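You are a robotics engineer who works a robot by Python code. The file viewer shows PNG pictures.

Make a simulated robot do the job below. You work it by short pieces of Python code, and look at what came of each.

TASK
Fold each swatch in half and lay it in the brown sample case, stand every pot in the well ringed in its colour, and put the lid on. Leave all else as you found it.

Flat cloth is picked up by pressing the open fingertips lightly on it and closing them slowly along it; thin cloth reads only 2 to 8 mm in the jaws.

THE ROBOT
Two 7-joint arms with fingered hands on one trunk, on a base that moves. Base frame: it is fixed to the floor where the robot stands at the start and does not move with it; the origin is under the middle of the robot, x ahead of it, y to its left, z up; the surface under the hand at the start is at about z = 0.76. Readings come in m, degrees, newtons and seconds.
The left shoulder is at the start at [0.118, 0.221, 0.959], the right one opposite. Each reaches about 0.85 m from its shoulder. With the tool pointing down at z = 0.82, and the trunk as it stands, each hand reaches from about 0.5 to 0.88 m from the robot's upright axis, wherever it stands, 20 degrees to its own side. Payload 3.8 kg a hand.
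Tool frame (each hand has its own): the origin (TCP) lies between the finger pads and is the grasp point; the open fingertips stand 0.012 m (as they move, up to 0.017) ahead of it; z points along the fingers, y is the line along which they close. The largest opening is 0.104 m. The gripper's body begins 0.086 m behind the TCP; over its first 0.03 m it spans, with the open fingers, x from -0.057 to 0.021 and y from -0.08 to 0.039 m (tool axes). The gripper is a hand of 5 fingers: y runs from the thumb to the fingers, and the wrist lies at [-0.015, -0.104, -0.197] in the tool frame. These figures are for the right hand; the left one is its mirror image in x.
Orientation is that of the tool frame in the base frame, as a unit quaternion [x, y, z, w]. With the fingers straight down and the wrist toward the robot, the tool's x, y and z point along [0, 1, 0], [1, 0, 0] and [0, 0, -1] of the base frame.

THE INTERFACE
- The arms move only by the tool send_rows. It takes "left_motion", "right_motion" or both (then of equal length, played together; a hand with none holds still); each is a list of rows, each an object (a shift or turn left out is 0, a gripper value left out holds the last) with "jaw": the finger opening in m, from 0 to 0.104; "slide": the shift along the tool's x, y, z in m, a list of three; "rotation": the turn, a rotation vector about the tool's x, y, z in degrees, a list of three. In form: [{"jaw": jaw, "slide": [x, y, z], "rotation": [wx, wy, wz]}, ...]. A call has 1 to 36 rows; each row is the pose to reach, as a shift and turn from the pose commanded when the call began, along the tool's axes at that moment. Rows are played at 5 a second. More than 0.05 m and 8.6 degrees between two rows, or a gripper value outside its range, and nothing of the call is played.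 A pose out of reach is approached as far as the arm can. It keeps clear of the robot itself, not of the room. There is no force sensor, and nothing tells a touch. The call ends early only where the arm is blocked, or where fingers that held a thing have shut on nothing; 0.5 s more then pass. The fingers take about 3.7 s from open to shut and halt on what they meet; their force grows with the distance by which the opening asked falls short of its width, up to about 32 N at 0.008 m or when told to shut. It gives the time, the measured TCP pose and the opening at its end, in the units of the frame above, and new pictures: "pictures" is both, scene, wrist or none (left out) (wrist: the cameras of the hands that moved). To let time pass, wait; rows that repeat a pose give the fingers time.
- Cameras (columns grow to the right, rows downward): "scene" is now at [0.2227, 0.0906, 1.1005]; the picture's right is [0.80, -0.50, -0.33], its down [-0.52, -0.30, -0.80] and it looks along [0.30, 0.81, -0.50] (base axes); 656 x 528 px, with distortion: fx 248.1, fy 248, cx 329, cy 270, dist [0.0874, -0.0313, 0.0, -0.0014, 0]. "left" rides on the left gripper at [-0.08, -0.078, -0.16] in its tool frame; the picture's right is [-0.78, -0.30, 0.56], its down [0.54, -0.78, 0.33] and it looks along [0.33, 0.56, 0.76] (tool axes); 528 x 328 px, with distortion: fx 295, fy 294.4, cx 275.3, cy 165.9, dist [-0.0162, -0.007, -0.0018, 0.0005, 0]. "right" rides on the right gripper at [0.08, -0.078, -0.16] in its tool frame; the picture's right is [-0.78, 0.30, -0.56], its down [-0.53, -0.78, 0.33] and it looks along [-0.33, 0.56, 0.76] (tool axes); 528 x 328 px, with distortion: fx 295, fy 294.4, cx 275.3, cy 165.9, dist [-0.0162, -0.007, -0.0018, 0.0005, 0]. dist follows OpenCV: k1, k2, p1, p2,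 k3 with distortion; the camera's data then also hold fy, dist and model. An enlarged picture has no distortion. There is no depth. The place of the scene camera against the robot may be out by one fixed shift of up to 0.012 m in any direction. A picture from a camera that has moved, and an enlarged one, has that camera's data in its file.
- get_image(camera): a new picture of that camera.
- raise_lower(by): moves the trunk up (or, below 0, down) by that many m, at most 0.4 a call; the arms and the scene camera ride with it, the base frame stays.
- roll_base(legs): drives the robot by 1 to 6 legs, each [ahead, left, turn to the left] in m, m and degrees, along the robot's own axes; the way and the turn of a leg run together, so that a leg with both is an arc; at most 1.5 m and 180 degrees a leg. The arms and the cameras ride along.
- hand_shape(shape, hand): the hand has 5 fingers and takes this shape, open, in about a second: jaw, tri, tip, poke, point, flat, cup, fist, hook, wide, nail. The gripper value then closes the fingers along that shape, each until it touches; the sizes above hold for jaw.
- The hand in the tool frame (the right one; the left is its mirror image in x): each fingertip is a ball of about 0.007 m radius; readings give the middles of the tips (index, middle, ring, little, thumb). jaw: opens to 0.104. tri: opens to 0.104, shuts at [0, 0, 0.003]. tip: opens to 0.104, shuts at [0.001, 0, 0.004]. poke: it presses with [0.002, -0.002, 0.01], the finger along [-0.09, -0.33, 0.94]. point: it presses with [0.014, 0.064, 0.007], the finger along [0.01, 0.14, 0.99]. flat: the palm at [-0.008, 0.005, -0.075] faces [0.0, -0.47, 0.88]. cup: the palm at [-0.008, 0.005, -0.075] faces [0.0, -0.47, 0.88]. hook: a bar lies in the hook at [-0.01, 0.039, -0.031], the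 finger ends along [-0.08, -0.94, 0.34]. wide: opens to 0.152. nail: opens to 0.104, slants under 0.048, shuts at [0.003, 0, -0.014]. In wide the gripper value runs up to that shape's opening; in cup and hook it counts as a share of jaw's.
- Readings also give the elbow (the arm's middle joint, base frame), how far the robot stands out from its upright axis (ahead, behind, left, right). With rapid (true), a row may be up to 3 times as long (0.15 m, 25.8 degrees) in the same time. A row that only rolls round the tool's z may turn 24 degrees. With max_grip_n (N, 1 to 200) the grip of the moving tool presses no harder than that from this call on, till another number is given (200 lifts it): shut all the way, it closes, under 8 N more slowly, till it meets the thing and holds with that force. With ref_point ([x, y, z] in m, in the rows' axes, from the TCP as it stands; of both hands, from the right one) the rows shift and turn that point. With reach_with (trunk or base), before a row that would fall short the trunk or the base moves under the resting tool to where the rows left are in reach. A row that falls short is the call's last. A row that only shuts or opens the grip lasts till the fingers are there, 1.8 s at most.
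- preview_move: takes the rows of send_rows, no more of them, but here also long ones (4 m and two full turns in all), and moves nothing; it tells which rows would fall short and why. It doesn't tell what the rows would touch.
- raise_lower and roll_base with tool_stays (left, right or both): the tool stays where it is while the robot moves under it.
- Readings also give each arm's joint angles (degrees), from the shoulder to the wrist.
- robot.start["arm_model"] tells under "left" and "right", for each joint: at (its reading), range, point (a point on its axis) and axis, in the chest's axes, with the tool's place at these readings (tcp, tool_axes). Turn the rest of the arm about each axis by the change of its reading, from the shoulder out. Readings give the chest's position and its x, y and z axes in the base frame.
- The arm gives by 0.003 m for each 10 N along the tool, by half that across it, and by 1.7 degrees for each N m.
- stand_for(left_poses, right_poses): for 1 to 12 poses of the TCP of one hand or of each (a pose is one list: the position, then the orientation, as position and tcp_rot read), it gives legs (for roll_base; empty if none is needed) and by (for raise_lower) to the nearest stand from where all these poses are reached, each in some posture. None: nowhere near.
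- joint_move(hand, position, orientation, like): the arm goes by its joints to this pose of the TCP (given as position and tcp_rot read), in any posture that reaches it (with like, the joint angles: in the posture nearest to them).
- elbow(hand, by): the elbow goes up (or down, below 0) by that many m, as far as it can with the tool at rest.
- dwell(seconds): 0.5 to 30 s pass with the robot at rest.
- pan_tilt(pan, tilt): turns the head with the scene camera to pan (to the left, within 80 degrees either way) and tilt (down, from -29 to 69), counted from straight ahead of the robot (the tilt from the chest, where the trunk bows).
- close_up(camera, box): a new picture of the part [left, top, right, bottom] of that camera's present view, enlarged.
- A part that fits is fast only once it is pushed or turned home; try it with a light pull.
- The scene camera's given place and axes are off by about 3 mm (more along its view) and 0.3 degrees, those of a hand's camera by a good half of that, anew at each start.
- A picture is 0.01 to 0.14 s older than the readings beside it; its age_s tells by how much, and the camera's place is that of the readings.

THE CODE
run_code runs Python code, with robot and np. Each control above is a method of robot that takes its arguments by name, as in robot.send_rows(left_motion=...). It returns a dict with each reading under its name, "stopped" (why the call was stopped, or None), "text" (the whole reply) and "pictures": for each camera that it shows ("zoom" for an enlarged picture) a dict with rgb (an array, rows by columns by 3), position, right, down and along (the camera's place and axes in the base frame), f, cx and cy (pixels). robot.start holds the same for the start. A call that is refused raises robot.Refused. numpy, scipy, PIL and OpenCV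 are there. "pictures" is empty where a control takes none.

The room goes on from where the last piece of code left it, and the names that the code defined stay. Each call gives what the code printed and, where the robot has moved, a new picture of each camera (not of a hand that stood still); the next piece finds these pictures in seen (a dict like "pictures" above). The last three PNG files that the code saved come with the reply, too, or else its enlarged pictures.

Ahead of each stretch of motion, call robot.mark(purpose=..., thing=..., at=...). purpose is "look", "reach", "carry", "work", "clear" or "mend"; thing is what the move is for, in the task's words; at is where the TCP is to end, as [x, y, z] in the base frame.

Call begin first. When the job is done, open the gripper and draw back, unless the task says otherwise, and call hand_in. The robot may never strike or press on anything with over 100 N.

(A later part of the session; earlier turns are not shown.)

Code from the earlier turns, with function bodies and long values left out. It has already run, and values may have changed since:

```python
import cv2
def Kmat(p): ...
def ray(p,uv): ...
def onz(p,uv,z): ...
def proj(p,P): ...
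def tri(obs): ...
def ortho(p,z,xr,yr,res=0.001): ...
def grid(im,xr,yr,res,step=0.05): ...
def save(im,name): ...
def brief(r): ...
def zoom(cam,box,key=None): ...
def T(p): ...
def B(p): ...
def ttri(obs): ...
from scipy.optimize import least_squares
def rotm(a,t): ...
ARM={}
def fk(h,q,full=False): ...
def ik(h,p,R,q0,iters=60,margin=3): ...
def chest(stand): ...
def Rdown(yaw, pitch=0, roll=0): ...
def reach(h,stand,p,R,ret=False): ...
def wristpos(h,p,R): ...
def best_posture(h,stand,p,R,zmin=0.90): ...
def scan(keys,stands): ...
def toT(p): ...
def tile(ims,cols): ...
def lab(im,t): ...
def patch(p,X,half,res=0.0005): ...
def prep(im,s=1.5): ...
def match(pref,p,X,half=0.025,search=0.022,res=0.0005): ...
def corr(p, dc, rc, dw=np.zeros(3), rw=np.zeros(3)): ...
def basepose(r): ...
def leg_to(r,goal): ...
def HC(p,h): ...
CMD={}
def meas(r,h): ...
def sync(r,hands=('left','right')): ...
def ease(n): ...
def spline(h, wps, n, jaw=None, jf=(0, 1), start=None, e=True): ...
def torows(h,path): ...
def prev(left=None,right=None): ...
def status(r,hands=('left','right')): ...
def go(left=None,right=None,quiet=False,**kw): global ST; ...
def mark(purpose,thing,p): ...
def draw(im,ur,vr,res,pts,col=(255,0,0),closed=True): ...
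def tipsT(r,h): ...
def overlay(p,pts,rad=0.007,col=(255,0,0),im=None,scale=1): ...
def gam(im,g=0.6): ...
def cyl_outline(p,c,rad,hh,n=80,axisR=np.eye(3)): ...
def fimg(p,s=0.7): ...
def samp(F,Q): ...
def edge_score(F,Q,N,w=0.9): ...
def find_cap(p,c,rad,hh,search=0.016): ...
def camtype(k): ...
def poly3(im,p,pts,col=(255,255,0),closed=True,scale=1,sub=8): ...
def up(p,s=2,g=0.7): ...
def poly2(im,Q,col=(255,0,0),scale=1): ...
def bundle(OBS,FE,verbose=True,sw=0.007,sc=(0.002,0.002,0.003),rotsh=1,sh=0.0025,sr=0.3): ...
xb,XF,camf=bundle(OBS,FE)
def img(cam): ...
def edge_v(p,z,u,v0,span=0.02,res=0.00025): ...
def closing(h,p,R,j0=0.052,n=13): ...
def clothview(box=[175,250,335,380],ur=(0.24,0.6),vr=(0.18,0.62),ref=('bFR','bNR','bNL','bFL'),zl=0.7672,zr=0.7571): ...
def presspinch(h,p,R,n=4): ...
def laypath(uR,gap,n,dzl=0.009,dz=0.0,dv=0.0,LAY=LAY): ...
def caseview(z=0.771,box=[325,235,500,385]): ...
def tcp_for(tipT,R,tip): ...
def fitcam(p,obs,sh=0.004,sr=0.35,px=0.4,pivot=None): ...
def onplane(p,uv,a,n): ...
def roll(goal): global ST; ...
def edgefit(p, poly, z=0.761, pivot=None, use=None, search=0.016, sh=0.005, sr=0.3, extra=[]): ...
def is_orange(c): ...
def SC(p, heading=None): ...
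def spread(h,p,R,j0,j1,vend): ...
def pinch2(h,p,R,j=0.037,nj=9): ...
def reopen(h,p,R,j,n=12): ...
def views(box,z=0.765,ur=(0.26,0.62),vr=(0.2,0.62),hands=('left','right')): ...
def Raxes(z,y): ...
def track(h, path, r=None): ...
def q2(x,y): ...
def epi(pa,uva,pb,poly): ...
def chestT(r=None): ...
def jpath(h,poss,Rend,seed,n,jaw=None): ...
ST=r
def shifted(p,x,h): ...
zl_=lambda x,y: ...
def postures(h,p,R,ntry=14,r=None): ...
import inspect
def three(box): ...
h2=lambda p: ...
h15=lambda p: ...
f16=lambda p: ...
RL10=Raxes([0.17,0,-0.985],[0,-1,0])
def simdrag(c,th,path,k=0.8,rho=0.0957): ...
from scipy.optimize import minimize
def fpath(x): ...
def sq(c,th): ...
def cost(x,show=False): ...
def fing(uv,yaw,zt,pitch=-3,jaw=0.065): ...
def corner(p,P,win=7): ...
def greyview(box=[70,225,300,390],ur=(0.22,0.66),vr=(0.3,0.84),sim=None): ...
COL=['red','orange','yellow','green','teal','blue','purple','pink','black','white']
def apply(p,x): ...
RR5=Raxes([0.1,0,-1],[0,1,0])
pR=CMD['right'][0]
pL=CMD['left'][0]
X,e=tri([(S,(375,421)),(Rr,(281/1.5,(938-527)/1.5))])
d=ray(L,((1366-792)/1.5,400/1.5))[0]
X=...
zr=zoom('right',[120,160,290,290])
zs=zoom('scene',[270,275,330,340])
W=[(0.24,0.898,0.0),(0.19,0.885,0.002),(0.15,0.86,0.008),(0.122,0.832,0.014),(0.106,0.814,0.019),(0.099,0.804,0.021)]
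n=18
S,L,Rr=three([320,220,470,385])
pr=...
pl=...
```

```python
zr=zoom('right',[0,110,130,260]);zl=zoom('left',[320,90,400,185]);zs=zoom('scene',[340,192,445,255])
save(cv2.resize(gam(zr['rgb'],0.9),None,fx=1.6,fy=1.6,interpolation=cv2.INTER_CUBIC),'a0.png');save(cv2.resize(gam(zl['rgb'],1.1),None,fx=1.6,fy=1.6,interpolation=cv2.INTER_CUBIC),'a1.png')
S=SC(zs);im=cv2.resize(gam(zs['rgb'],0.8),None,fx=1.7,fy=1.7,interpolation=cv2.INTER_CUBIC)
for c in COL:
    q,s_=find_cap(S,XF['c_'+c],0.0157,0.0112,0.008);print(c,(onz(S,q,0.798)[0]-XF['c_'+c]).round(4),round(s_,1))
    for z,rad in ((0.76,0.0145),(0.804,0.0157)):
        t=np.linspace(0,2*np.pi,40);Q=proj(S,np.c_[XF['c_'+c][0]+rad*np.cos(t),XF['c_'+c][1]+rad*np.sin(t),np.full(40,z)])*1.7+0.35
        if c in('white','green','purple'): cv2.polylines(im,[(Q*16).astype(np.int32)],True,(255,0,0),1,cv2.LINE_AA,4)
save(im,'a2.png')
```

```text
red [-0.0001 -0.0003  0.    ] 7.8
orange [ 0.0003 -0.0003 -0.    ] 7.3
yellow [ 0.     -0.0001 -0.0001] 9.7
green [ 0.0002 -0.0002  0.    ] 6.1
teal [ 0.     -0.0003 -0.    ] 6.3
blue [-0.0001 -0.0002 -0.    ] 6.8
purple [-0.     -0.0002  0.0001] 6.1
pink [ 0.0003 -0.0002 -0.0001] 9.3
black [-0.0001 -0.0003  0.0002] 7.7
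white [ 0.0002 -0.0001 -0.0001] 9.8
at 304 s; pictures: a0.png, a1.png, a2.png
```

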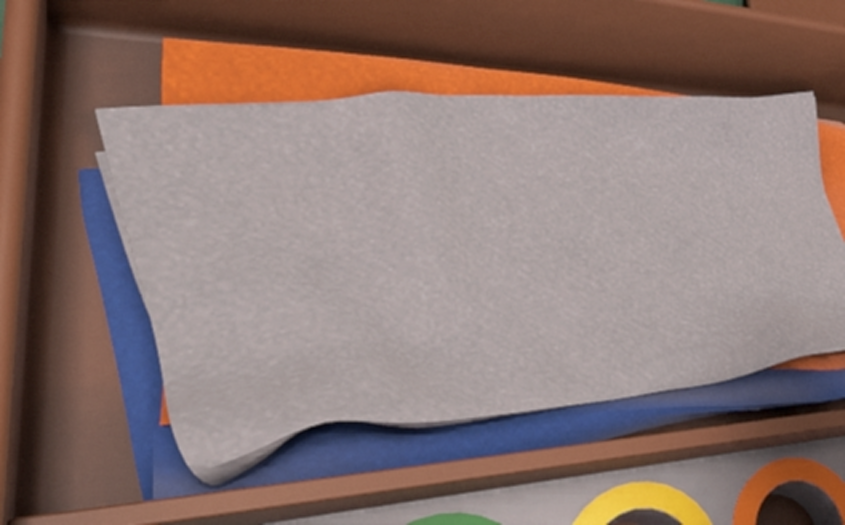

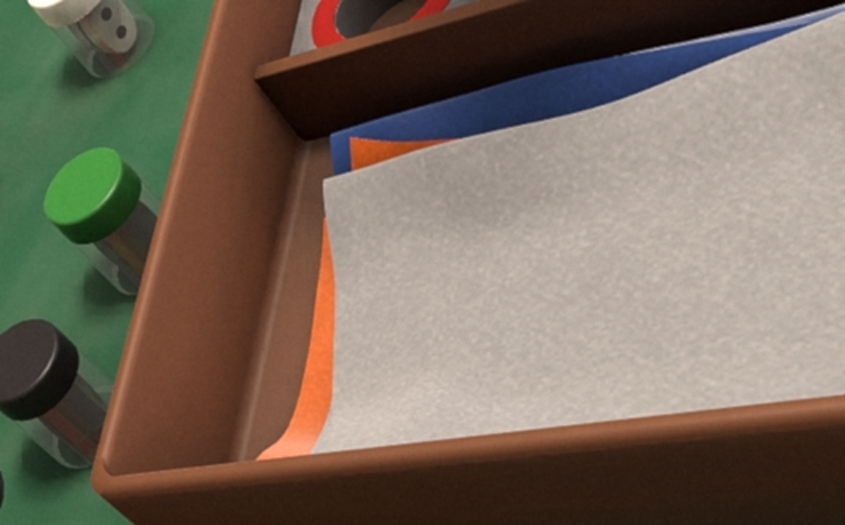

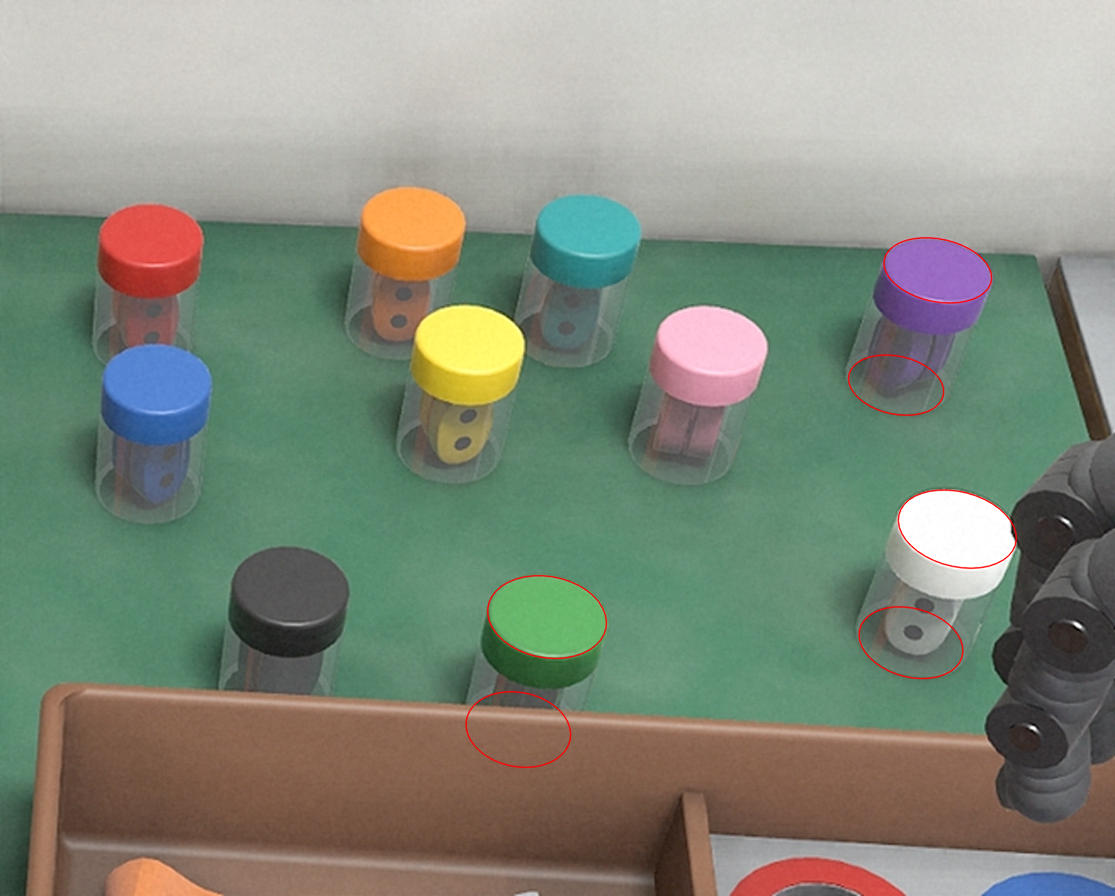

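```python
s=SC(img('scene'));print('right shelf corners',onz(s,[(568,84),(524,49),(656,86)],1.15).round(3),'left shelf',onz(s,[(313,86),(322,53)],1.15).round(3))
print(ARM['right']['pt'][1],ST['trunk travel left (down, up)'])
def dist(h,stand,p,R): return reach(h,stand,p,R)[0]
for cz in (1.195,1.12,1.05,0.98):
  for (u,v,phi) in ((0.03,0.2,0),(0.03,0.1,0),(0.03,0.1,15),(0.03,0.0,20),(0.03,0.2,20),(0.03,0.15,30)):
    st=(u,v,phi,cz);C,Rc=chest(st);sh=C+Rc@ARM['right']['pt'][1]
    far=[min(dist('right',st,XF['c_'+c]+[0,0,0.006],Rdown(y,10)) for y in (-30,0,30)) for c in ('red','orange','teal','purple')]
    near=[dist('right',st,XF['w_'+c]+[0,0,0.07],Rdown(y,0)) for c,y in (('teal',-45),('teal',45),('white',-45),('white',45))]
    print(st,sh.round(3),np.round(far,3),np.round(near,3))
```

```text
right shelf corners [[ 0.705 -0.179  1.15 ]
 [ 0.943 -0.19   1.15 ]
 [ 0.718 -0.341  1.15 ]] left shelf [[0.693 0.273 1.15 ]
 [0.916 0.279 1.15 ]]
[ 0.0396 -0.2212  0.0001] [-0.268, 0.189]
(0.03, 0.2, 0, 1.195) [ 0.068 -0.021  1.191] [0.669 0.665 0.66  0.646] [0.248 0.258 0.235 0.28 ]
(0.03, 0.1, 0, 1.195) [ 0.068 -0.121  1.191] [0.703 0.688 0.674 0.646] [0.298 0.253 0.265 0.252]
(0.03, 0.1, 15, 1.195) [ 0.124 -0.104  1.191] [0.647 0.632 0.619 0.592] [0.254 0.207 0.22  0.211]
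(0.03, 0.0, 20, 1.195) [ 0.141 -0.195  1.191] [0.665 0.647 0.629 0.587] [0.315 0.224 0.268 0.201]
(0.03, 0.2, 20, 1.195) [0.141 0.005 1.191] [0.596 0.593 0.589 0.581] [0.189 0.213 0.18  0.245]
(0.03, 0.15, 30, 1.195) [ 0.173 -0.023  1.191] [0.576 0.568 0.561 0.548] [0.183 0.183 0.164 0.212]
(0.03, 0.2, 0, 1.12) [ 0.095 -0.021  1.112] [0.623 0.618 0.612 0.598] [0.19  0.2   0.173 0.227]
(0.03, 0.1, 0, 1.12) [ 0.095 -0.121  1.112] [0.657 0.642 0.627 0.597] [0.252 0.194 0.212 0.192]
(0.03, 0.1, 15, 1.12) [ 0.15  -0.097  1.112] [0.599 0.583 0.57  0.542] [0.201 0.14  0.157 0.148]
(0.03, 0.0, 20, 1.12) [ 0.167 -0.186  1.112] [0.618 0.599 0.58  0.537] [0.271 0.161 0.217 0.132]
(0.03, 0.2, 20, 1.12) [0.167 0.014 1.112] [0.546 0.544 0.54  0.534] [0.117 0.159 0.108 0.202]
(0.03, 0.15, 30, 1.12) [ 0.197 -0.009  1.112] [0.525 0.518 0.512 0.501] [0.111 0.124 0.085 0.168]
(0.03, 0.2, 0, 1.05) [ 0.121 -0.021  1.039] [0.587 0.581 0.575 0.561] [0.159 0.168 0.138 0.199]
(0.03, 0.1, 0, 1.05) [ 0.121 -0.121  1.039] [0.623 0.607 0.591 0.56 ] [0.229 0.16  0.184 0.158]
(0.03, 0.1, 15, 1.05) [ 0.175 -0.09   1.039] [0.561 0.546 0.532 0.505] [0.174 0.102 0.124 0.116]
(0.03, 0.0, 20, 1.05) [ 0.191 -0.177  1.039] [0.581 0.561 0.542 0.499] [0.249 0.127 0.192 0.093]
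(0.03, 0.2, 20, 1.05) [0.191 0.023 1.039] [0.508 0.506 0.503 0.499] [0.077 0.137 0.069 0.188]
(0.03, 0.15, 30, 1.05) [0.219 0.004 1.039] [0.487 0.481 0.475 0.467] [0.071 0.105 0.039 0.159]
(0.03, 0.2, 0, 0.98) [ 0.146 -0.021  0.965] [0.561 0.554 0.547 0.533] [0.163 0.168 0.142 0.199]
(0.03, 0.1, 0, 0.98) [ 0.146 -0.121  0.965] [0.596 0.58  0.564 0.532] [0.231 0.161 0.187 0.158]
(0.03, 0.1, 15, 0.98) [ 0.199 -0.084  0.965] [0.533 0.518 0.504 0.477] [0.18  0.116 0.135 0.131]
(0.03, 0.0, 20, 0.98) [ 0.215 -0.168  0.965] [0.554 0.533 0.514 0.47 ] [0.251 0.136 0.197 0.109]
(0.03, 0.2, 20, 0.98) [0.215 0.032 0.965] [0.479 0.478 0.476 0.474] [0.101 0.157 0.1   0.205]
(0.03, 0.15, 30, 0.98) [0.241 0.016 0.965] [0.459 0.454 0.45  0.445] [0.1   0.137 0.089 0.186]
at 304 s; pictures: none, as the robot has not moved
```

```python
def ikst(h,st,p,R,seed):
    C,Rc=chest(st);q,e=ik(h,Rc.T@(np.array(p)-C),Rc.T@R,np.radians(seed),iters=60)
    if e>1e-3: return None
    lo,hi=ARM[h]['rng'].T;return np.degrees(q).round(0),round(np.degrees(np.minimum(q-lo,hi-q).min())),(C+Rc@fk(h,q,True)[2][3]).round(2)
for st in ((0.03,0.2,18,1.195),(0.03,0.17,17,1.18)):
    print(st)
    for c in ('red','orange','teal','purple'):
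        print(c,[(y,pi,round(dist('right',st,XF['c_'+c]+[0,0,0.004],Rdown(y,pi,ro)),3)) for y,pi,ro in ((0,10,0),(30,10,0),(50,8,-20),(50,8,20),(70,8,20),(70,8,-20))])
    for c in ('teal','white','black'):
        for y in (20,45,70,90,120):
            print(c,y,[ikst('right',st,XF['w_'+c]+[0,0,dz],Rdown(y,8,0),[40,60,-60,130,60,-50,-10]) for dz in (0.025,0.09)])
print(Rdown(90,0,20).round(2))
```

```text
(0.03, 0.2, 18, 1.195)
red [(0, 10, np.float64(0.604)), (30, 10, np.float64(0.614)), (50, 8, np.float64(0.605)), (50, 8, np.float64(0.697)), (70, 8, np.float64(0.747)), (70, 8, np.float64(0.627))]
orange [(0, 10, np.float64(0.601)), (30, 10, np.float64(0.62)), (50, 8, np.float64(0.609)), (50, 8, np.float64(0.712)), (70, 8, np.float64(0.762)), (70, 8, np.float64(0.636))]
teal [(0, 10, np.float64(0.596)), (30, 10, np.float64(0.622)), (50, 8, np.float64(0.609)), (50, 8, np.float64(0.719)), (70, 8, np.float64(0.768)), (70, 8, np.float64(0.64))]
purple [(0, 10, np.float64(0.587)), (30, 10, np.float64(0.623)), (50, 8, np.float64(0.608)), (50, 8, np.float64(0.728)), (70, 8, np.float64(0.776)), (70, 8, np.float64(0.645))]
teal 20 [None, None]
teal 45 [None, None]
teal 70 [(array([ -1., 115., -58., 135.,  59.,  17.,  -5.]), 9, array([ 0.25, -0.25,  1.29])), None]
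teal 90 [(array([  43.,  106.,  -88.,  128.,  143.,  -27., -106.]), 16, array([ 0.19, -0.28,  1.23])), (array([ 49., 116., -84., 136., 141., -34., -97.]), 8, array([ 0.15, -0.28,  1.27]))]
teal 120 [(array([  29.,   97.,  -65.,  120.,  131.,  -51., -110.]), 24, array([ 0.23, -0.28,  1.2 ])), (array([  35.,  106.,  -63.,  127.,  136.,  -56., -107.]), 17, array([ 0.21, -0.28,  1.24]))]
white 20 [None, None]
white 45 [(array([  65.,  123., -120.,  136.,   31.,    4.,   21.]), 8, array([ 0.09, -0.28,  1.25])), None]
white 70 [(array([ -9., 121., -59., 128.,  53.,  31.,   2.]), 16, array([ 0.26, -0.23,  1.31])), (array([  67.,  129., -104.,  136.,  140.,  -33.,  -93.]), 8, array([ 0.07, -0.28,  1.26]))]
white 90 [(array([  53.,  111.,  -98.,  122.,  148.,  -37., -116.]), 16, array([ 0.16, -0.29,  1.24])), (array([  56.,  121.,  -91.,  129.,  146.,  -44., -107.]), 15, array([ 0.12, -0.28,  1.27]))]
white 120 [(array([  31.,  102.,  -71.,  115.,  139.,  -56., -122.]), 25, array([ 0.22, -0.28,  1.23])), (array([  37.,  111.,  -69.,  121.,  141.,  -62., -119.]), 23, array([ 0.19, -0.28,  1.26]))]
black 20 [(array([  62.,  115., -115.,  139.,  -26.,  -26.,  102.]), 5, array([ 0.14, -0.29,  1.23])), None]
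black 45 [(array([  58.,  115., -107.,  130.,   40.,    3.,   22.]), 14, array([ 0.14, -0.29,  1.24])), (array([ 24., 127., -75., 138.,  69.,  14.,   7.]), 6, array([ 0.17, -0.25,  1.34]))]
black 70 [(array([  71.,  111., -111.,  121.,  143.,  -27.,  -97.]), 21, array([ 0.15, -0.29,  1.22])), (array([ 65., 120., -97., 128., 141., -33., -88.]), 16, array([ 0.12, -0.29,  1.25]))]
black 90 [(array([  43.,  104.,  -83.,  113.,  151.,  -40., -113.]), 13, array([ 0.2 , -0.28,  1.23])), (array([  49.,  113.,  -80.,  120.,  148.,  -46., -104.]), 16, array([ 0.17, -0.28,  1.26]))]
black 120 [(array([  30.,   94.,  -63.,  104.,  136.,  -64., -118.]), 28, array([ 0.24, -0.27,  1.19])), (array([  36.,  102.,  -61.,  111.,  139.,  -68., -114.]), 25, array([ 0.22, -0.28,  1.23]))]
(0.03, 0.17, 17, 1.18)
red [(0, 10, np.float64(0.606)), (30, 10, np.float64(0.612)), (50, 8, np.float64(0.604)), (50, 8, np.float64(0.692)), (70, 8, np.float64(0.743)), (70, 8, np.float64(0.624))]
orange [(0, 10, np.float64(0.598)), (30, 10, np.float64(0.614)), (50, 8, np.float64(0.604)), (50, 8, np.float64(0.704)), (70, 8, np.float64(0.754)), (70, 8, np.float64(0.63))]
teal [(0, 10, np.float64(0.591)), (30, 10, np.float64(0.613)), (50, 8, np.float64(0.601)), (50, 8, np.float64(0.708)), (70, 8, np.float64(0.758)), (70, 8, np.float64(0.63))]
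purple [(0, 10, np.float64(0.577)), (30, 10, np.float64(0.61)), (50, 8, np.float64(0.596)), (50, 8, np.float64(0.714)), (70, 8, np.float64(0.762)), (70, 8, np.float64(0.631))]
teal 20 [None, None]
teal 45 [None, None]
teal 70 [(array([  7., 113., -59., 140.,  65.,   9., -10.]), 4, array([ 0.23, -0.29,  1.27])), None]
teal 90 [(array([ 37., 105., -78., 133., 136., -24., -95.]), 11, array([ 0.2 , -0.31,  1.22])), (array([ 43., 115., -74., 140., 139., -31., -90.]), 4, array([ 0.17, -0.31,  1.26]))]
teal 120 [(array([  30.,   95.,  -62.,  124.,  126.,  -51., -101.]), 20, array([ 0.24, -0.31,  1.18])), (array([ 36., 103., -58., 130., 133., -56., -98.]), 14, array([ 0.22, -0.31,  1.22]))]
white 20 [None, None]
white 45 [None, None]
white 70 [(array([ -5., 123., -57., 134.,  55.,  26.,   1.]), 10, array([ 0.25, -0.26,  1.31])), (array([ 61., 128., -96., 141., 140., -28., -89.]), 3, array([ 0.08, -0.3 ,  1.26]))]
white 90 [(array([  49.,  111.,  -91.,  128.,  145.,  -34., -109.]), 16, array([ 0.17, -0.32,  1.23])), (array([  53.,  121.,  -85.,  134.,  144.,  -41., -101.]), 10, array([ 0.13, -0.31,  1.26]))]
white 120 [(array([  31.,  102.,  -66.,  120.,  135.,  -55., -115.]), 24, array([ 0.22, -0.31,  1.21])), (array([  38.,  110.,  -65.,  126.,  140.,  -60., -112.]), 18, array([ 0.19, -0.31,  1.25]))]
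black 20 [None, None]
black 45 [(array([  64.,  115., -108.,  136.,   33.,   -4.,   29.]), 8, array([ 0.14, -0.32,  1.22])), None]
black 70 [(array([  63.,  110., -101.,  126.,  140.,  -23.,  -90.]), 18, array([ 0.16, -0.32,  1.21])), (array([ 61., 119., -89., 133., 138., -30., -81.]), 11, array([ 0.13, -0.31,  1.24]))]
black 90 [(array([  40.,  104.,  -77.,  119.,  147.,  -37., -105.]), 17, array([ 0.2 , -0.31,  1.22])), (array([ 47., 113., -74., 125., 146., -44., -98.]), 18, array([ 0.17, -0.31,  1.25]))]
black 120 [(array([  32.,   93.,  -60.,  109.,  133.,  -63., -111.]), 31, array([ 0.24, -0.3 ,  1.17])), (array([  37.,  101.,  -57.,  115.,  137.,  -67., -107.]), 27, array([ 0.22, -0.31,  1.21]))]
[[-0.94  0.   -0.34]
 [ 0.    1.    0.  ]
 [ 0.34  0.   -0.94]]
at 304 s; pictures: none, as the robot has not moved
```

```python
mark('reach','pots',CMD['right'][0])
r=robot.hand_shape(shape='tri',hand='right');ST=r;CMD['right'][2]=0.104;status(r,['right'])
zs=zoom('scene',[415,175,580,300]);save(cv2.resize(gam(zs['rgb'],0.6),None,fx=1.6,fy=1.6,interpolation=cv2.INTER_CUBIC),'a0.png')
save(cv2.resize(gam(img('right')['rgb'],0.6),None,fx=1.8,fy=1.8,interpolation=cv2.INTER_CUBIC),'a1.png')
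```

```text
t 305.2 stopped None []
right p [ 0.4396 -0.0004  0.9592] err mm [-0.4 -0.4 -0.8] rot err [-0.2  0.3 -0. ] w 0.099 q [94.0, 77.8, -98.4, 120.9, 102.4, -37.3, -24.2] elb [ 0.11 -0.31  1.19]
   tips [[0.0092, 0.0584, 0.0034], [-0.0088, 0.0593, 0.0039], [-0.0255, -0.0076, -0.0496], [-0.0359, -0.0091, -0.0566], [0.0, -0.0588, 0.0017]]
chest [0.0043 0.1972 1.196 ] base [ 0.0074  0.1992 -2.9   ]
at 305 s; pictures: scene, right, a0.png, a1.png
```

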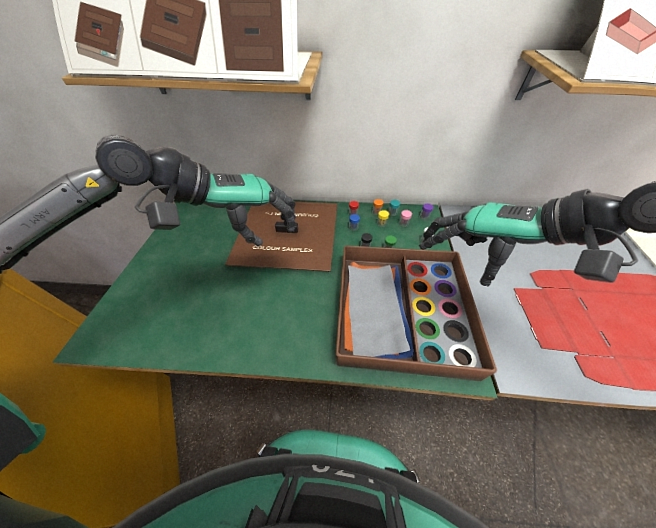

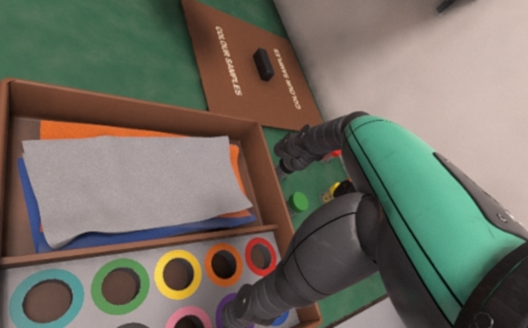

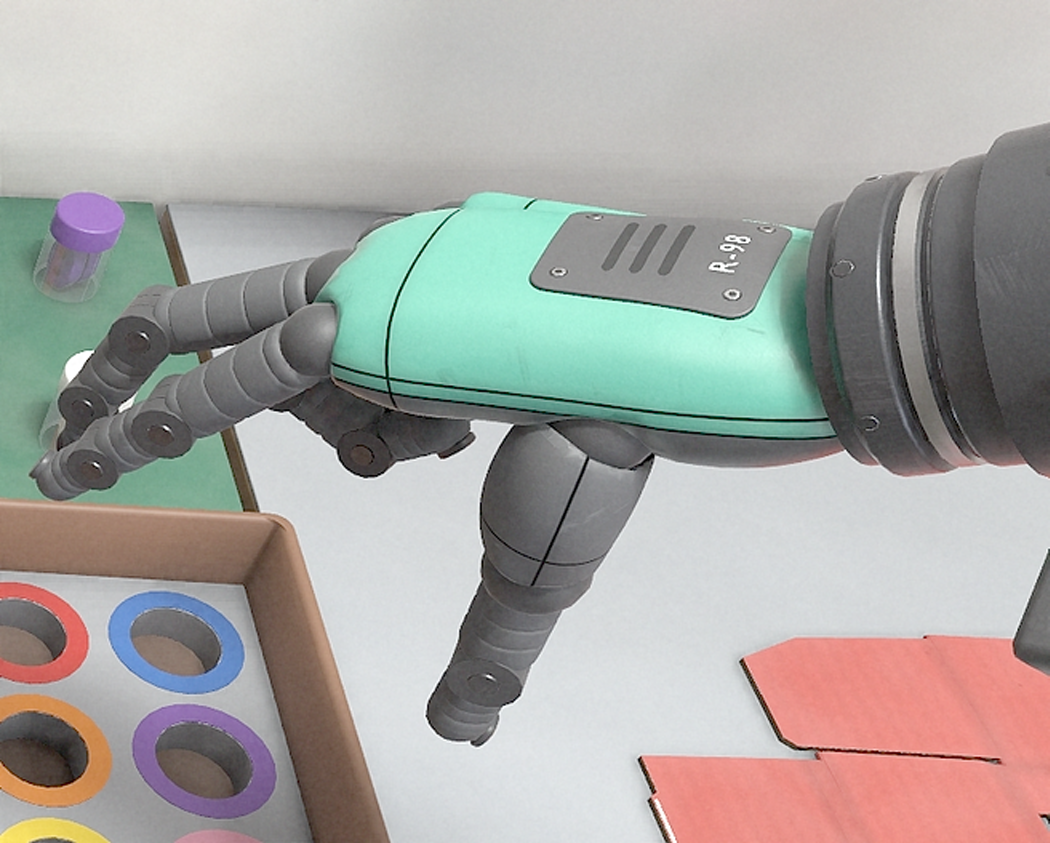

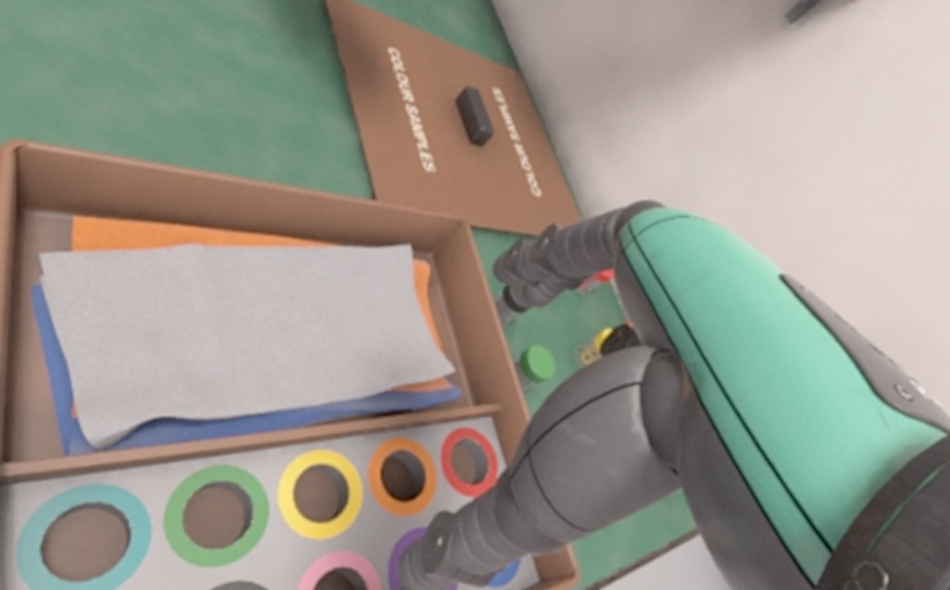

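```python
Rk=Rdown(50,2,-12);pk=XF['c_black']+[0,0,0.05]
b=spline('right',[([0.58,0.085,0.905],Rk),(pk,Rk)],10,jaw=0.044)
prev(None,b);track('right',b+spline('right',[(pk-[0,0,0.046],Rk)],3,start=b[-1]))
mark('reach','black pot',pk-[0,0,0.046])
r=go(None,b)
zs=zoom('scene',[340,165,470,260]);save(cv2.resize(gam(zs['rgb'],0.6),None,fx=1.6,fy=1.6,interpolation=cv2.INTER_CUBIC),'a0.png')
ri=img('right');save(cv2.resize(gam(ri['rgb'],0.6),None,fx=2,fy=2,interpolation=cv2.INTER_CUBIC),'a1.png')
```

```text
every row is in reach
right fingertips at the last pose, as now bent (base frame): [[0.643, 0.316, 0.844], [0.659, 0.308, 0.847], [0.63, 0.246, 0.901], [0.638, 0.24, 0.91], [0.595, 0.209, 0.843]]
   right 3 [  95.   55. -102.  106.   80.  -36.   -2.] elb [ 0.21 -0.26  1.18] wr [ 0.45 -0.04  1.12] 0.0
   right 7 [  89.   28. -102.   75.   78.  -34.   -2.] elb [ 0.29 -0.15  1.16] wr [0.54 0.05 1.06] 0.0002
   right 11 [  82.   17. -101.   56.   84.  -30.  -15.] elb [ 0.31 -0.1   1.12] wr [0.57 0.07 1.01] 0.0001
   right 12 [  80.   16. -101.   54.   85.  -29.  -16.] elb [ 0.31 -0.09  1.11] wr [0.57 0.07 0.99] 0.0001
t 307.9 stopped None [("right joints allow a turn about the tool's z of", [0.0, 0.0])]
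right p [0.6611 0.1334 0.847 ] err mm [-1.  -0.3 -0.8] rot err [ 0.1  0.  -0.3] w 0.0442 q [85.2, 19.5, -100.9, 60.4, 83.5, -32.5, -11.1] elb [ 0.31 -0.11  1.14]
   tips [[0.0085, 0.0293, 0.0037], [-0.009, 0.0292, 0.0038], [-0.0249, -0.0069, -0.0563], [-0.0367, -0.0076, -0.0611], [0.0005, -0.0297, 0.0027]]
chest [0.0041 0.1971 1.1968] base [ 0.0074  0.1992 -2.9   ]
at 308 s; pictures: scene, right, a0.png, a1.png
```

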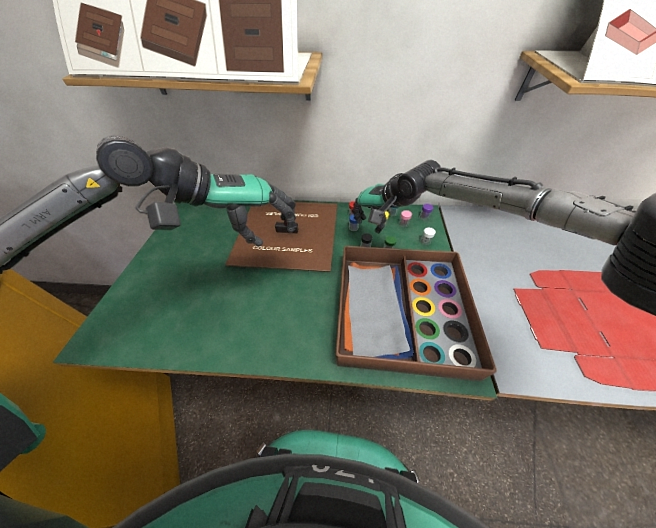

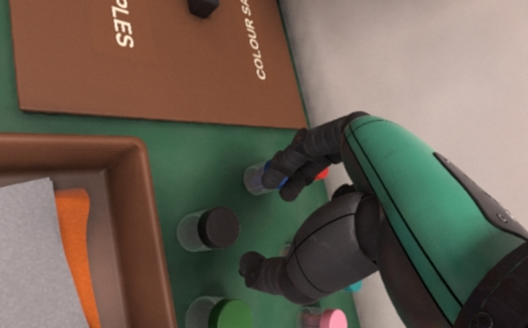

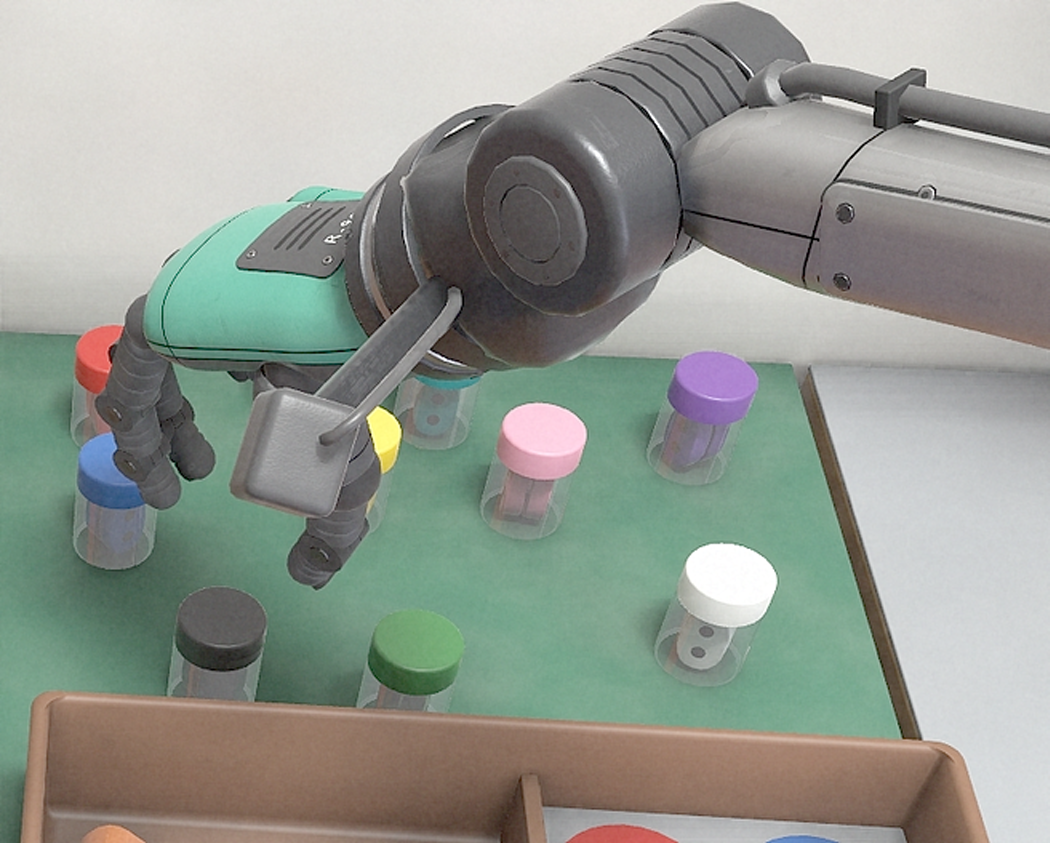

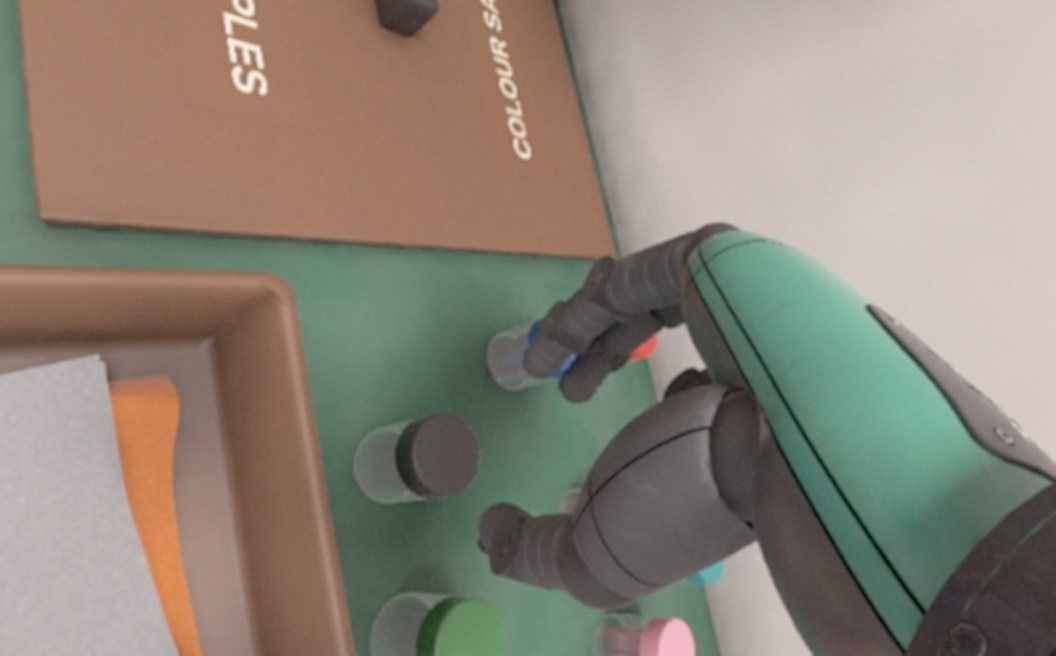

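```python
def circ(im,p,X,rad,f,c=(255,0,0)):
    q=proj(p,X)[0]*f+(f-1)/2;rr=rad/((X-p['position'])@p['along'])*p['f']*f
    cv2.circle(im,(int(q[0]*16),int(q[1]*16)),int(rr*16),c,1,cv2.LINE_AA,4)
def outl(im,p,c,rad,hh,f,col=(0,255,0)):
    Q,N=cyl_outline(p,c,rad,hh)
    for q in Q*f+(f-1)/2: cv2.circle(im,(int(q[0]*16),int(q[1]*16)),12,col,-1,cv2.LINE_AA,4)
zs=zoom('scene',[345,205,400,250]);zr=zoom('right',[170,130,350,310]);S=SC(zs);ZR=HC(zr,'r');tp=tipsT(ST,'right')
for Z,f,nm in ((S,1.5,'a0.png'),(ZR,2.4,'a1.png')):
    im=cv2.resize(gam(Z['rgb'],0.5),None,fx=f,fy=f,interpolation=cv2.INTER_CUBIC)
    for t_ in tp[[0,1,4]]: circ(im,Z,t_,0.0072,f)
    for c in ('black','green'): outl(im,Z,XF['c_'+c],0.0157,0.0112,f)
    save(im,nm)
```

```text
at 308 s; pictures: a0.png, a1.png
```

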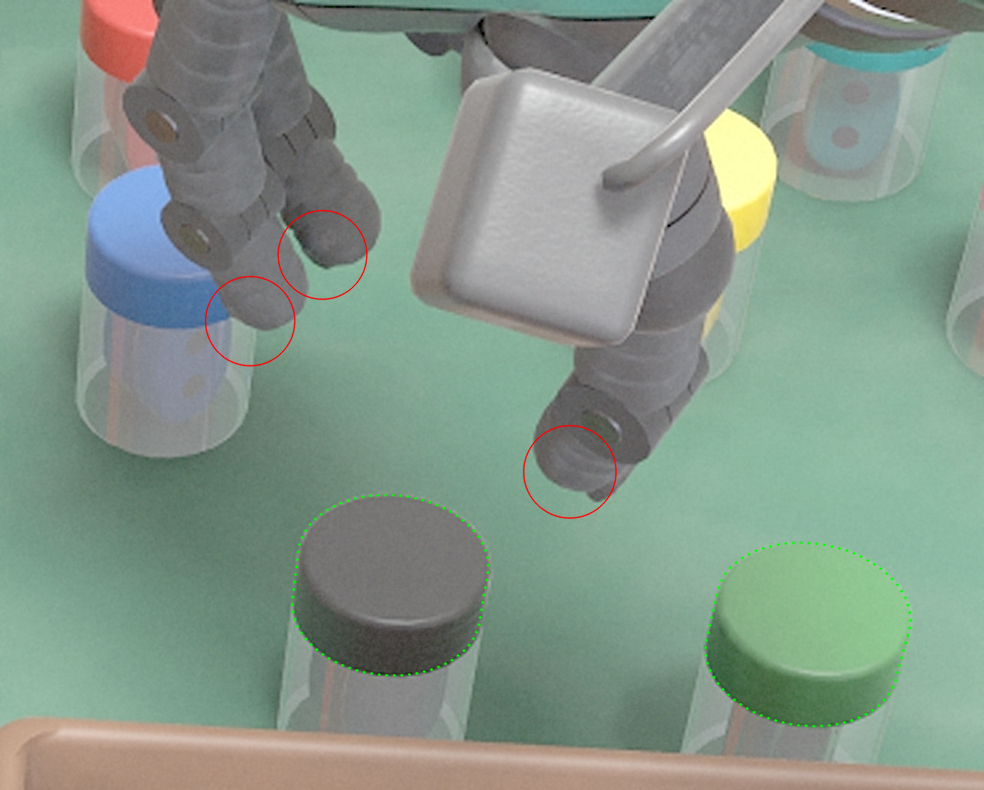

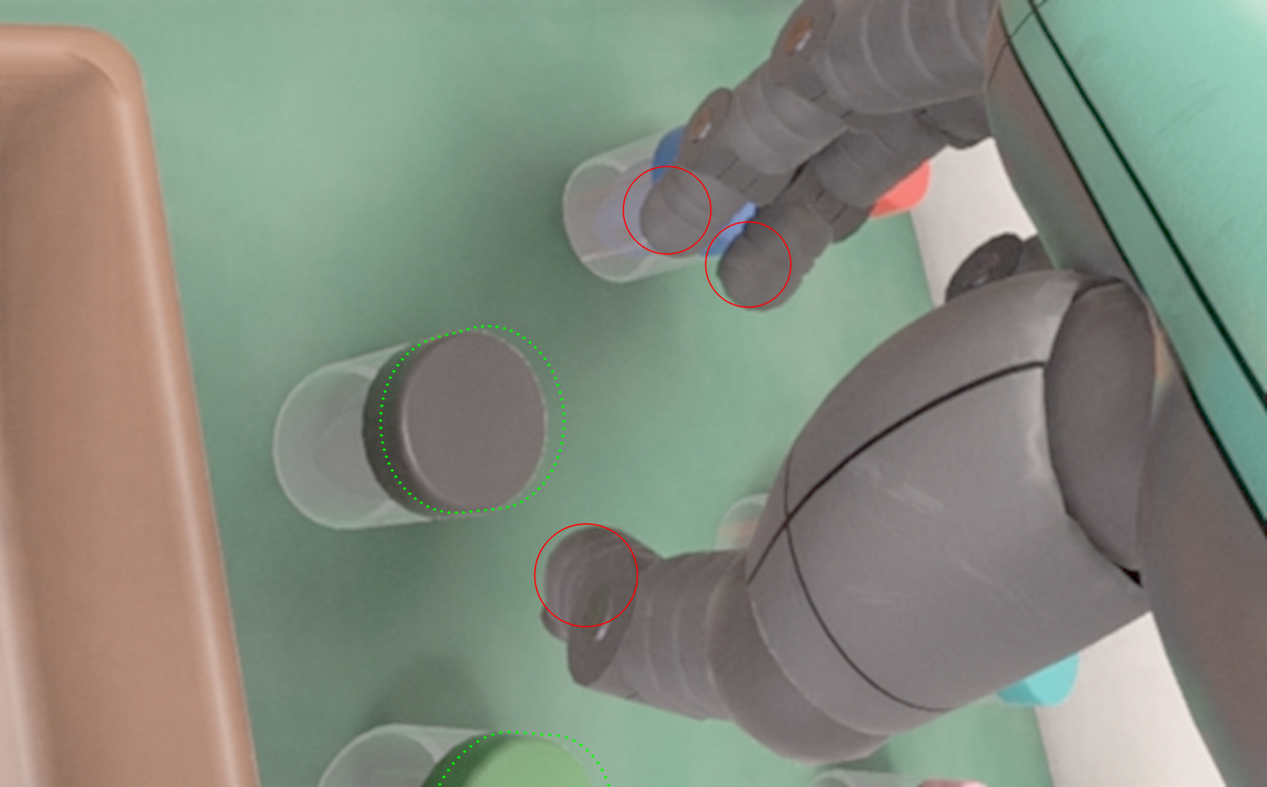

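```python
POT={c:XF['c_'+c].copy() for c in COL}   # where each cap now is
def occl(p):
    # rough mask of the right hand in its own camera
    M=np.zeros(p['rgb'].shape[:2],np.uint8)
    cv2.fillPoly(M,[np.array([(528,200),(440,145),(360,108),(300,122),(256,170),(258,195),(290,205),(285,245),(250,246),(234,262),(238,290),(300,310),(378,285),(395,328),(528,328)],np.int32)],1)
    return M
def findc(p,outs,c,search,M):
    F=fimg(p);H,W=M.shape;Q=np.concatenate([o[0] for o in outs]);N=np.concatenate([o[1] for o in outs])
    d=(c-p['position'])@p['along']
    if d<0.05: return None
    S_=search/d*p['f'];m=S_+2
    ok=(Q[:,0]>m)&(Q[:,0]<W-m)&(Q[:,1]>m)&(Q[:,1]<H-m);Qi=np.clip(Q.round().astype(int),0,[W-1,H-1]);ok&=M[Qi[:,1],Qi[:,0]]==0
    if ok.mean()<0.45: return None
    Q,N=Q[ok],N[ok];g=np.arange(-S_,S_+0.01,0.5);G=np.stack(np.meshgrid(g,g),-1).reshape(-1,2)
    o=G[np.argmax(edge_score(F,Q[None]+G[:,None],N[None],0.9))]
    R=minimize(lambda o:-edge_score(F,Q+o,N),o,method='Nelder-Mead',options=dict(xatol=0.02,fatol=1e-4,initial_simplex=o+np.array([[0,0],[0.5,0],[0,0.5]])))
    return proj(p,c)[0]+R.x,-R.fun,ok.mean()
RIN,ROUT=0.0175,0.025
def fix(x0=None,held=None,show=None,search=0.007,quiet=False):
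    raw=img('right');P0=HC(raw,'r');pv=meas(ST,'right')[0];M=occl(P0)
    cam=lambda x:corr(P0,np.zeros(3),np.zeros(3),x[:3]+np.cross(x[3:],P0['position']-pv),x[3:])
    x=np.zeros(6) if x0 is None else x0.copy()
    if held: cv2.fillPoly(M,[np.array([(160,200),(275,185),(285,260),(170,275)],np.int32)],1)
    for it,se in enumerate((search,0.0022)):
        P=cam(x);obs=[];nm=[]
        for c in COL:
            if c!=held:
                f=findc(P,[cyl_outline(P,POT[c],0.0157,0.0112)],POT[c],se,M)
                if f and f[1]>4.5: obs.append((POT[c],f[0]));nm.append('c'+c)
            if POT[c][0]>0.62 or c==held:
                w=XF['w_'+c];f=findc(P,[cyl_outline(P,w,RIN,0.0),cyl_outline(P,w,ROUT,0.0)],w,se,M)
                if f and f[1]>4.5: obs.append((w,f[0]));nm.append('w'+c)
        X=np.array([o[0] for o in obs]);uv=np.array([o[1] for o in obs]);xp=np.zeros(6) if x0 is None else x0
        x=least_squares(lambda x:np.r_[((proj(cam(x),X)-uv)/0.35).ravel(),(x[:3]-xp[:3])/0.003,(x[3:]-xp[3:])/np.radians(0.3)],x,x_scale=0.001,loss='cauchy').x
    res=np.linalg.norm(proj(cam(x),X)-uv,axis=1)
    if not quiet: print('fix mm',(x[:3]*1000).round(1),'deg',np.degrees(x[3:]).round(2),dict(zip(nm,res.round(1).tolist())))
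    P=cam(x)
    if show:
        im=cv2.resize(gam(P['rgb'],0.6),None,fx=2,fy=2,interpolation=cv2.INTER_CUBIC)
        for n_,o in zip(nm,obs):
            if n_[0]=='c': outl(im,P,o[0],0.0157,0.0112,2)
            else: outl(im,P,o[0],RIN,0,2);outl(im,P,o[0],ROUT,0,2)
        save(im,show)
    return x,P
x,P=fix(show='a1.png')
pR,R_=meas(ST,'right');f24=lambda q:((q[0]-0.7)/2.4,(q[1]-0.7)/2.4)
def onx(Z,q,xv):
    d=ray(Z,q)[0];o=(Z['position']-pR)@R_;d=d@R_;return o+d*(xv-o[0])/d[0]
for nm,q,xv in (('tip',(682,213),0.0085),('DIP',(703,131),0.0165),('PIP',(800,38),0.0175),('mid',(762,267),-0.009),('thumb',(597,578),0.0005),('IP',(597,625),0.0095),('MCP',(740,655),0.0),('thenar',(930,520),0.0)): print(nm,onx(ZR,f24(q),xv).round(4))
```

```text
fix mm [ 2.1 -0.2  2.5] deg [ 0.07 -0.02 -0.11] {'cgreen': 0.1, 'cblack': 0.1}
tip [ 0.0085  0.0263 -0.0026]
DIP [ 0.0165  0.0309 -0.0174]
PIP [ 0.0175  0.0368 -0.0399]
mid [-0.009   0.027  -0.0013]
thumb [ 0.0005 -0.0305 -0.0011]
IP [ 0.0095 -0.0421 -0.0237]
MCP [ 0.     -0.0424 -0.0401]
thenar [ 0.     -0.03   -0.0666]
at 308 s; pictures: a1.png
```

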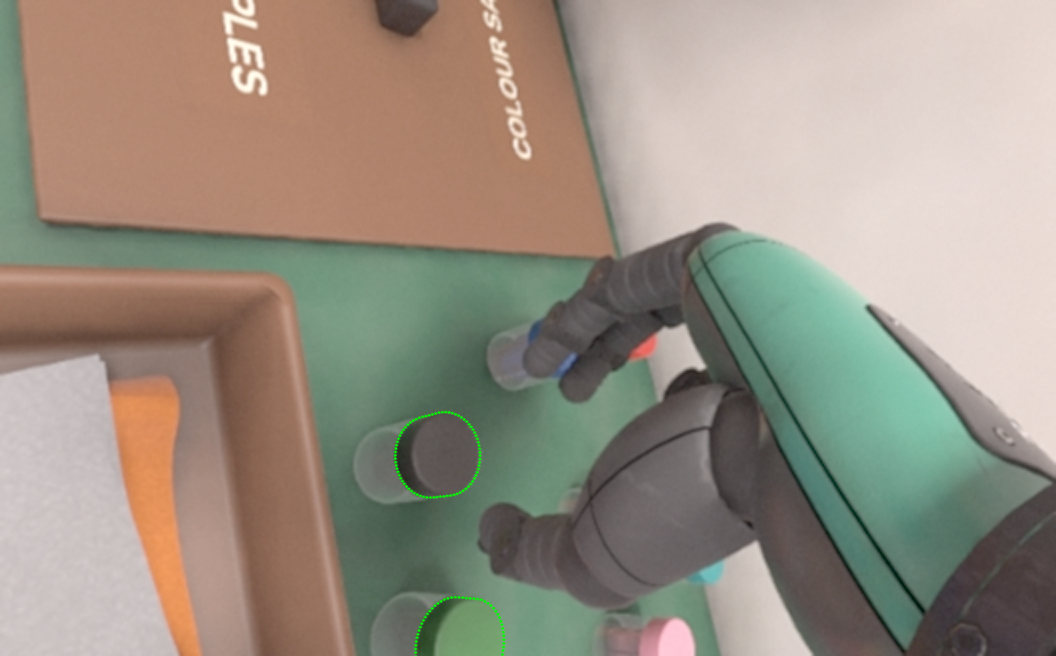

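```python
GC=np.array([0,0.001,0.003])   # grasp centre in the tool frame
def tcp_at(X,R,x): return np.array(X,float)-R@GC-x[:3]
trk=np.array([-0.0008,-0.0003,-0.0007])  # usual following error
xk=x.copy();xk[:3]+=[0.0008,0,0.0004]
pg=tcp_at([POT['black'][0],POT['black'][1],0.7987],Rk,xk)-trk;print(pg)
b=spline('right',[(pg+[0,0,0.02],Rk),(pg,Rk)],4)
mark('reach','black pot',pg)
r=go(None,b)
def look2(boxs,boxr=[180,150,330,300],pts=()):
    zs=zoom('scene',boxs);zr=zoom('right',boxr);S=SC(zs);ZR=HC(zr,'r')
    a=cv2.resize(gam(zs['rgb'],0.55),None,fx=1.2,fy=1.2,interpolation=cv2.INTER_CUBIC);b=cv2.resize(gam(zr['rgb'],0.55),None,fx=1.93,fy=1.93,interpolation=cv2.INTER_CUBIC)
    save(tile([a,b],2),'o1.png');return S,ZR
x1,P=fix(x)
b=[[pg,Rk,0.0]]*2
r=go(None,b,max_grip_n=8)
x2,P=fix(x)
S,ZR=look2([345,220,400,260])
```

```text
[0.6588 0.1337 0.7994]
t 309.2 stopped None [("right joints allow a turn about the tool's z of", [0.0, 0.0])]
right p [0.659  0.1329 0.7983] err mm [ 0.1 -0.9 -1.1] rot err [ 0.1  0.  -0.3] w 0.0433 q [80.7, 16.7, -102.5, 54.9, 84.5, -27.8, -14.1] elb [ 0.31 -0.1   1.11]
   tips [[0.0085, 0.0293, 0.0037], [-0.009, 0.0292, 0.0038], [-0.0255, -0.0075, -0.0555], [-0.037, -0.0079, -0.0621], [0.0005, -0.0297, 0.0027]]
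chest [0.0047 0.1974 1.1962] base [ 0.0074  0.1992 -2.9   ]
fix mm [ 2.1 -0.1  2.5] deg [ 0.07 -0.02 -0.11] {'cblack': 0.0}
t 311.1 stopped None [("right joints allow a turn about the tool's z of", [0.0, 0.0])]
right p [0.6586 0.1328 0.7983] err mm [-0.2 -0.9 -1.1] rot err [ 0.1  0.  -0.3] w 0.0232 q [80.7, 16.8, -102.4, 54.9, 84.6, -27.8, -14.2] elb [ 0.31 -0.1   1.11]
   tips [[0.0096, 0.0176, 0.0032], [-0.0086, 0.0174, 0.003], [-0.0237, -0.0076, -0.0615], [-0.0361, -0.0081, -0.0667], [0.0001, -0.0217, 0.0026]]
chest [0.0045 0.1974 1.1962] base [ 0.0074  0.1992 -2.9   ]
fix mm [3.3 2.7 3.5] deg [ 0.07 -0.02 -0.11] {'cblack': 0.0}
at 311 s; pictures: scene, right
```

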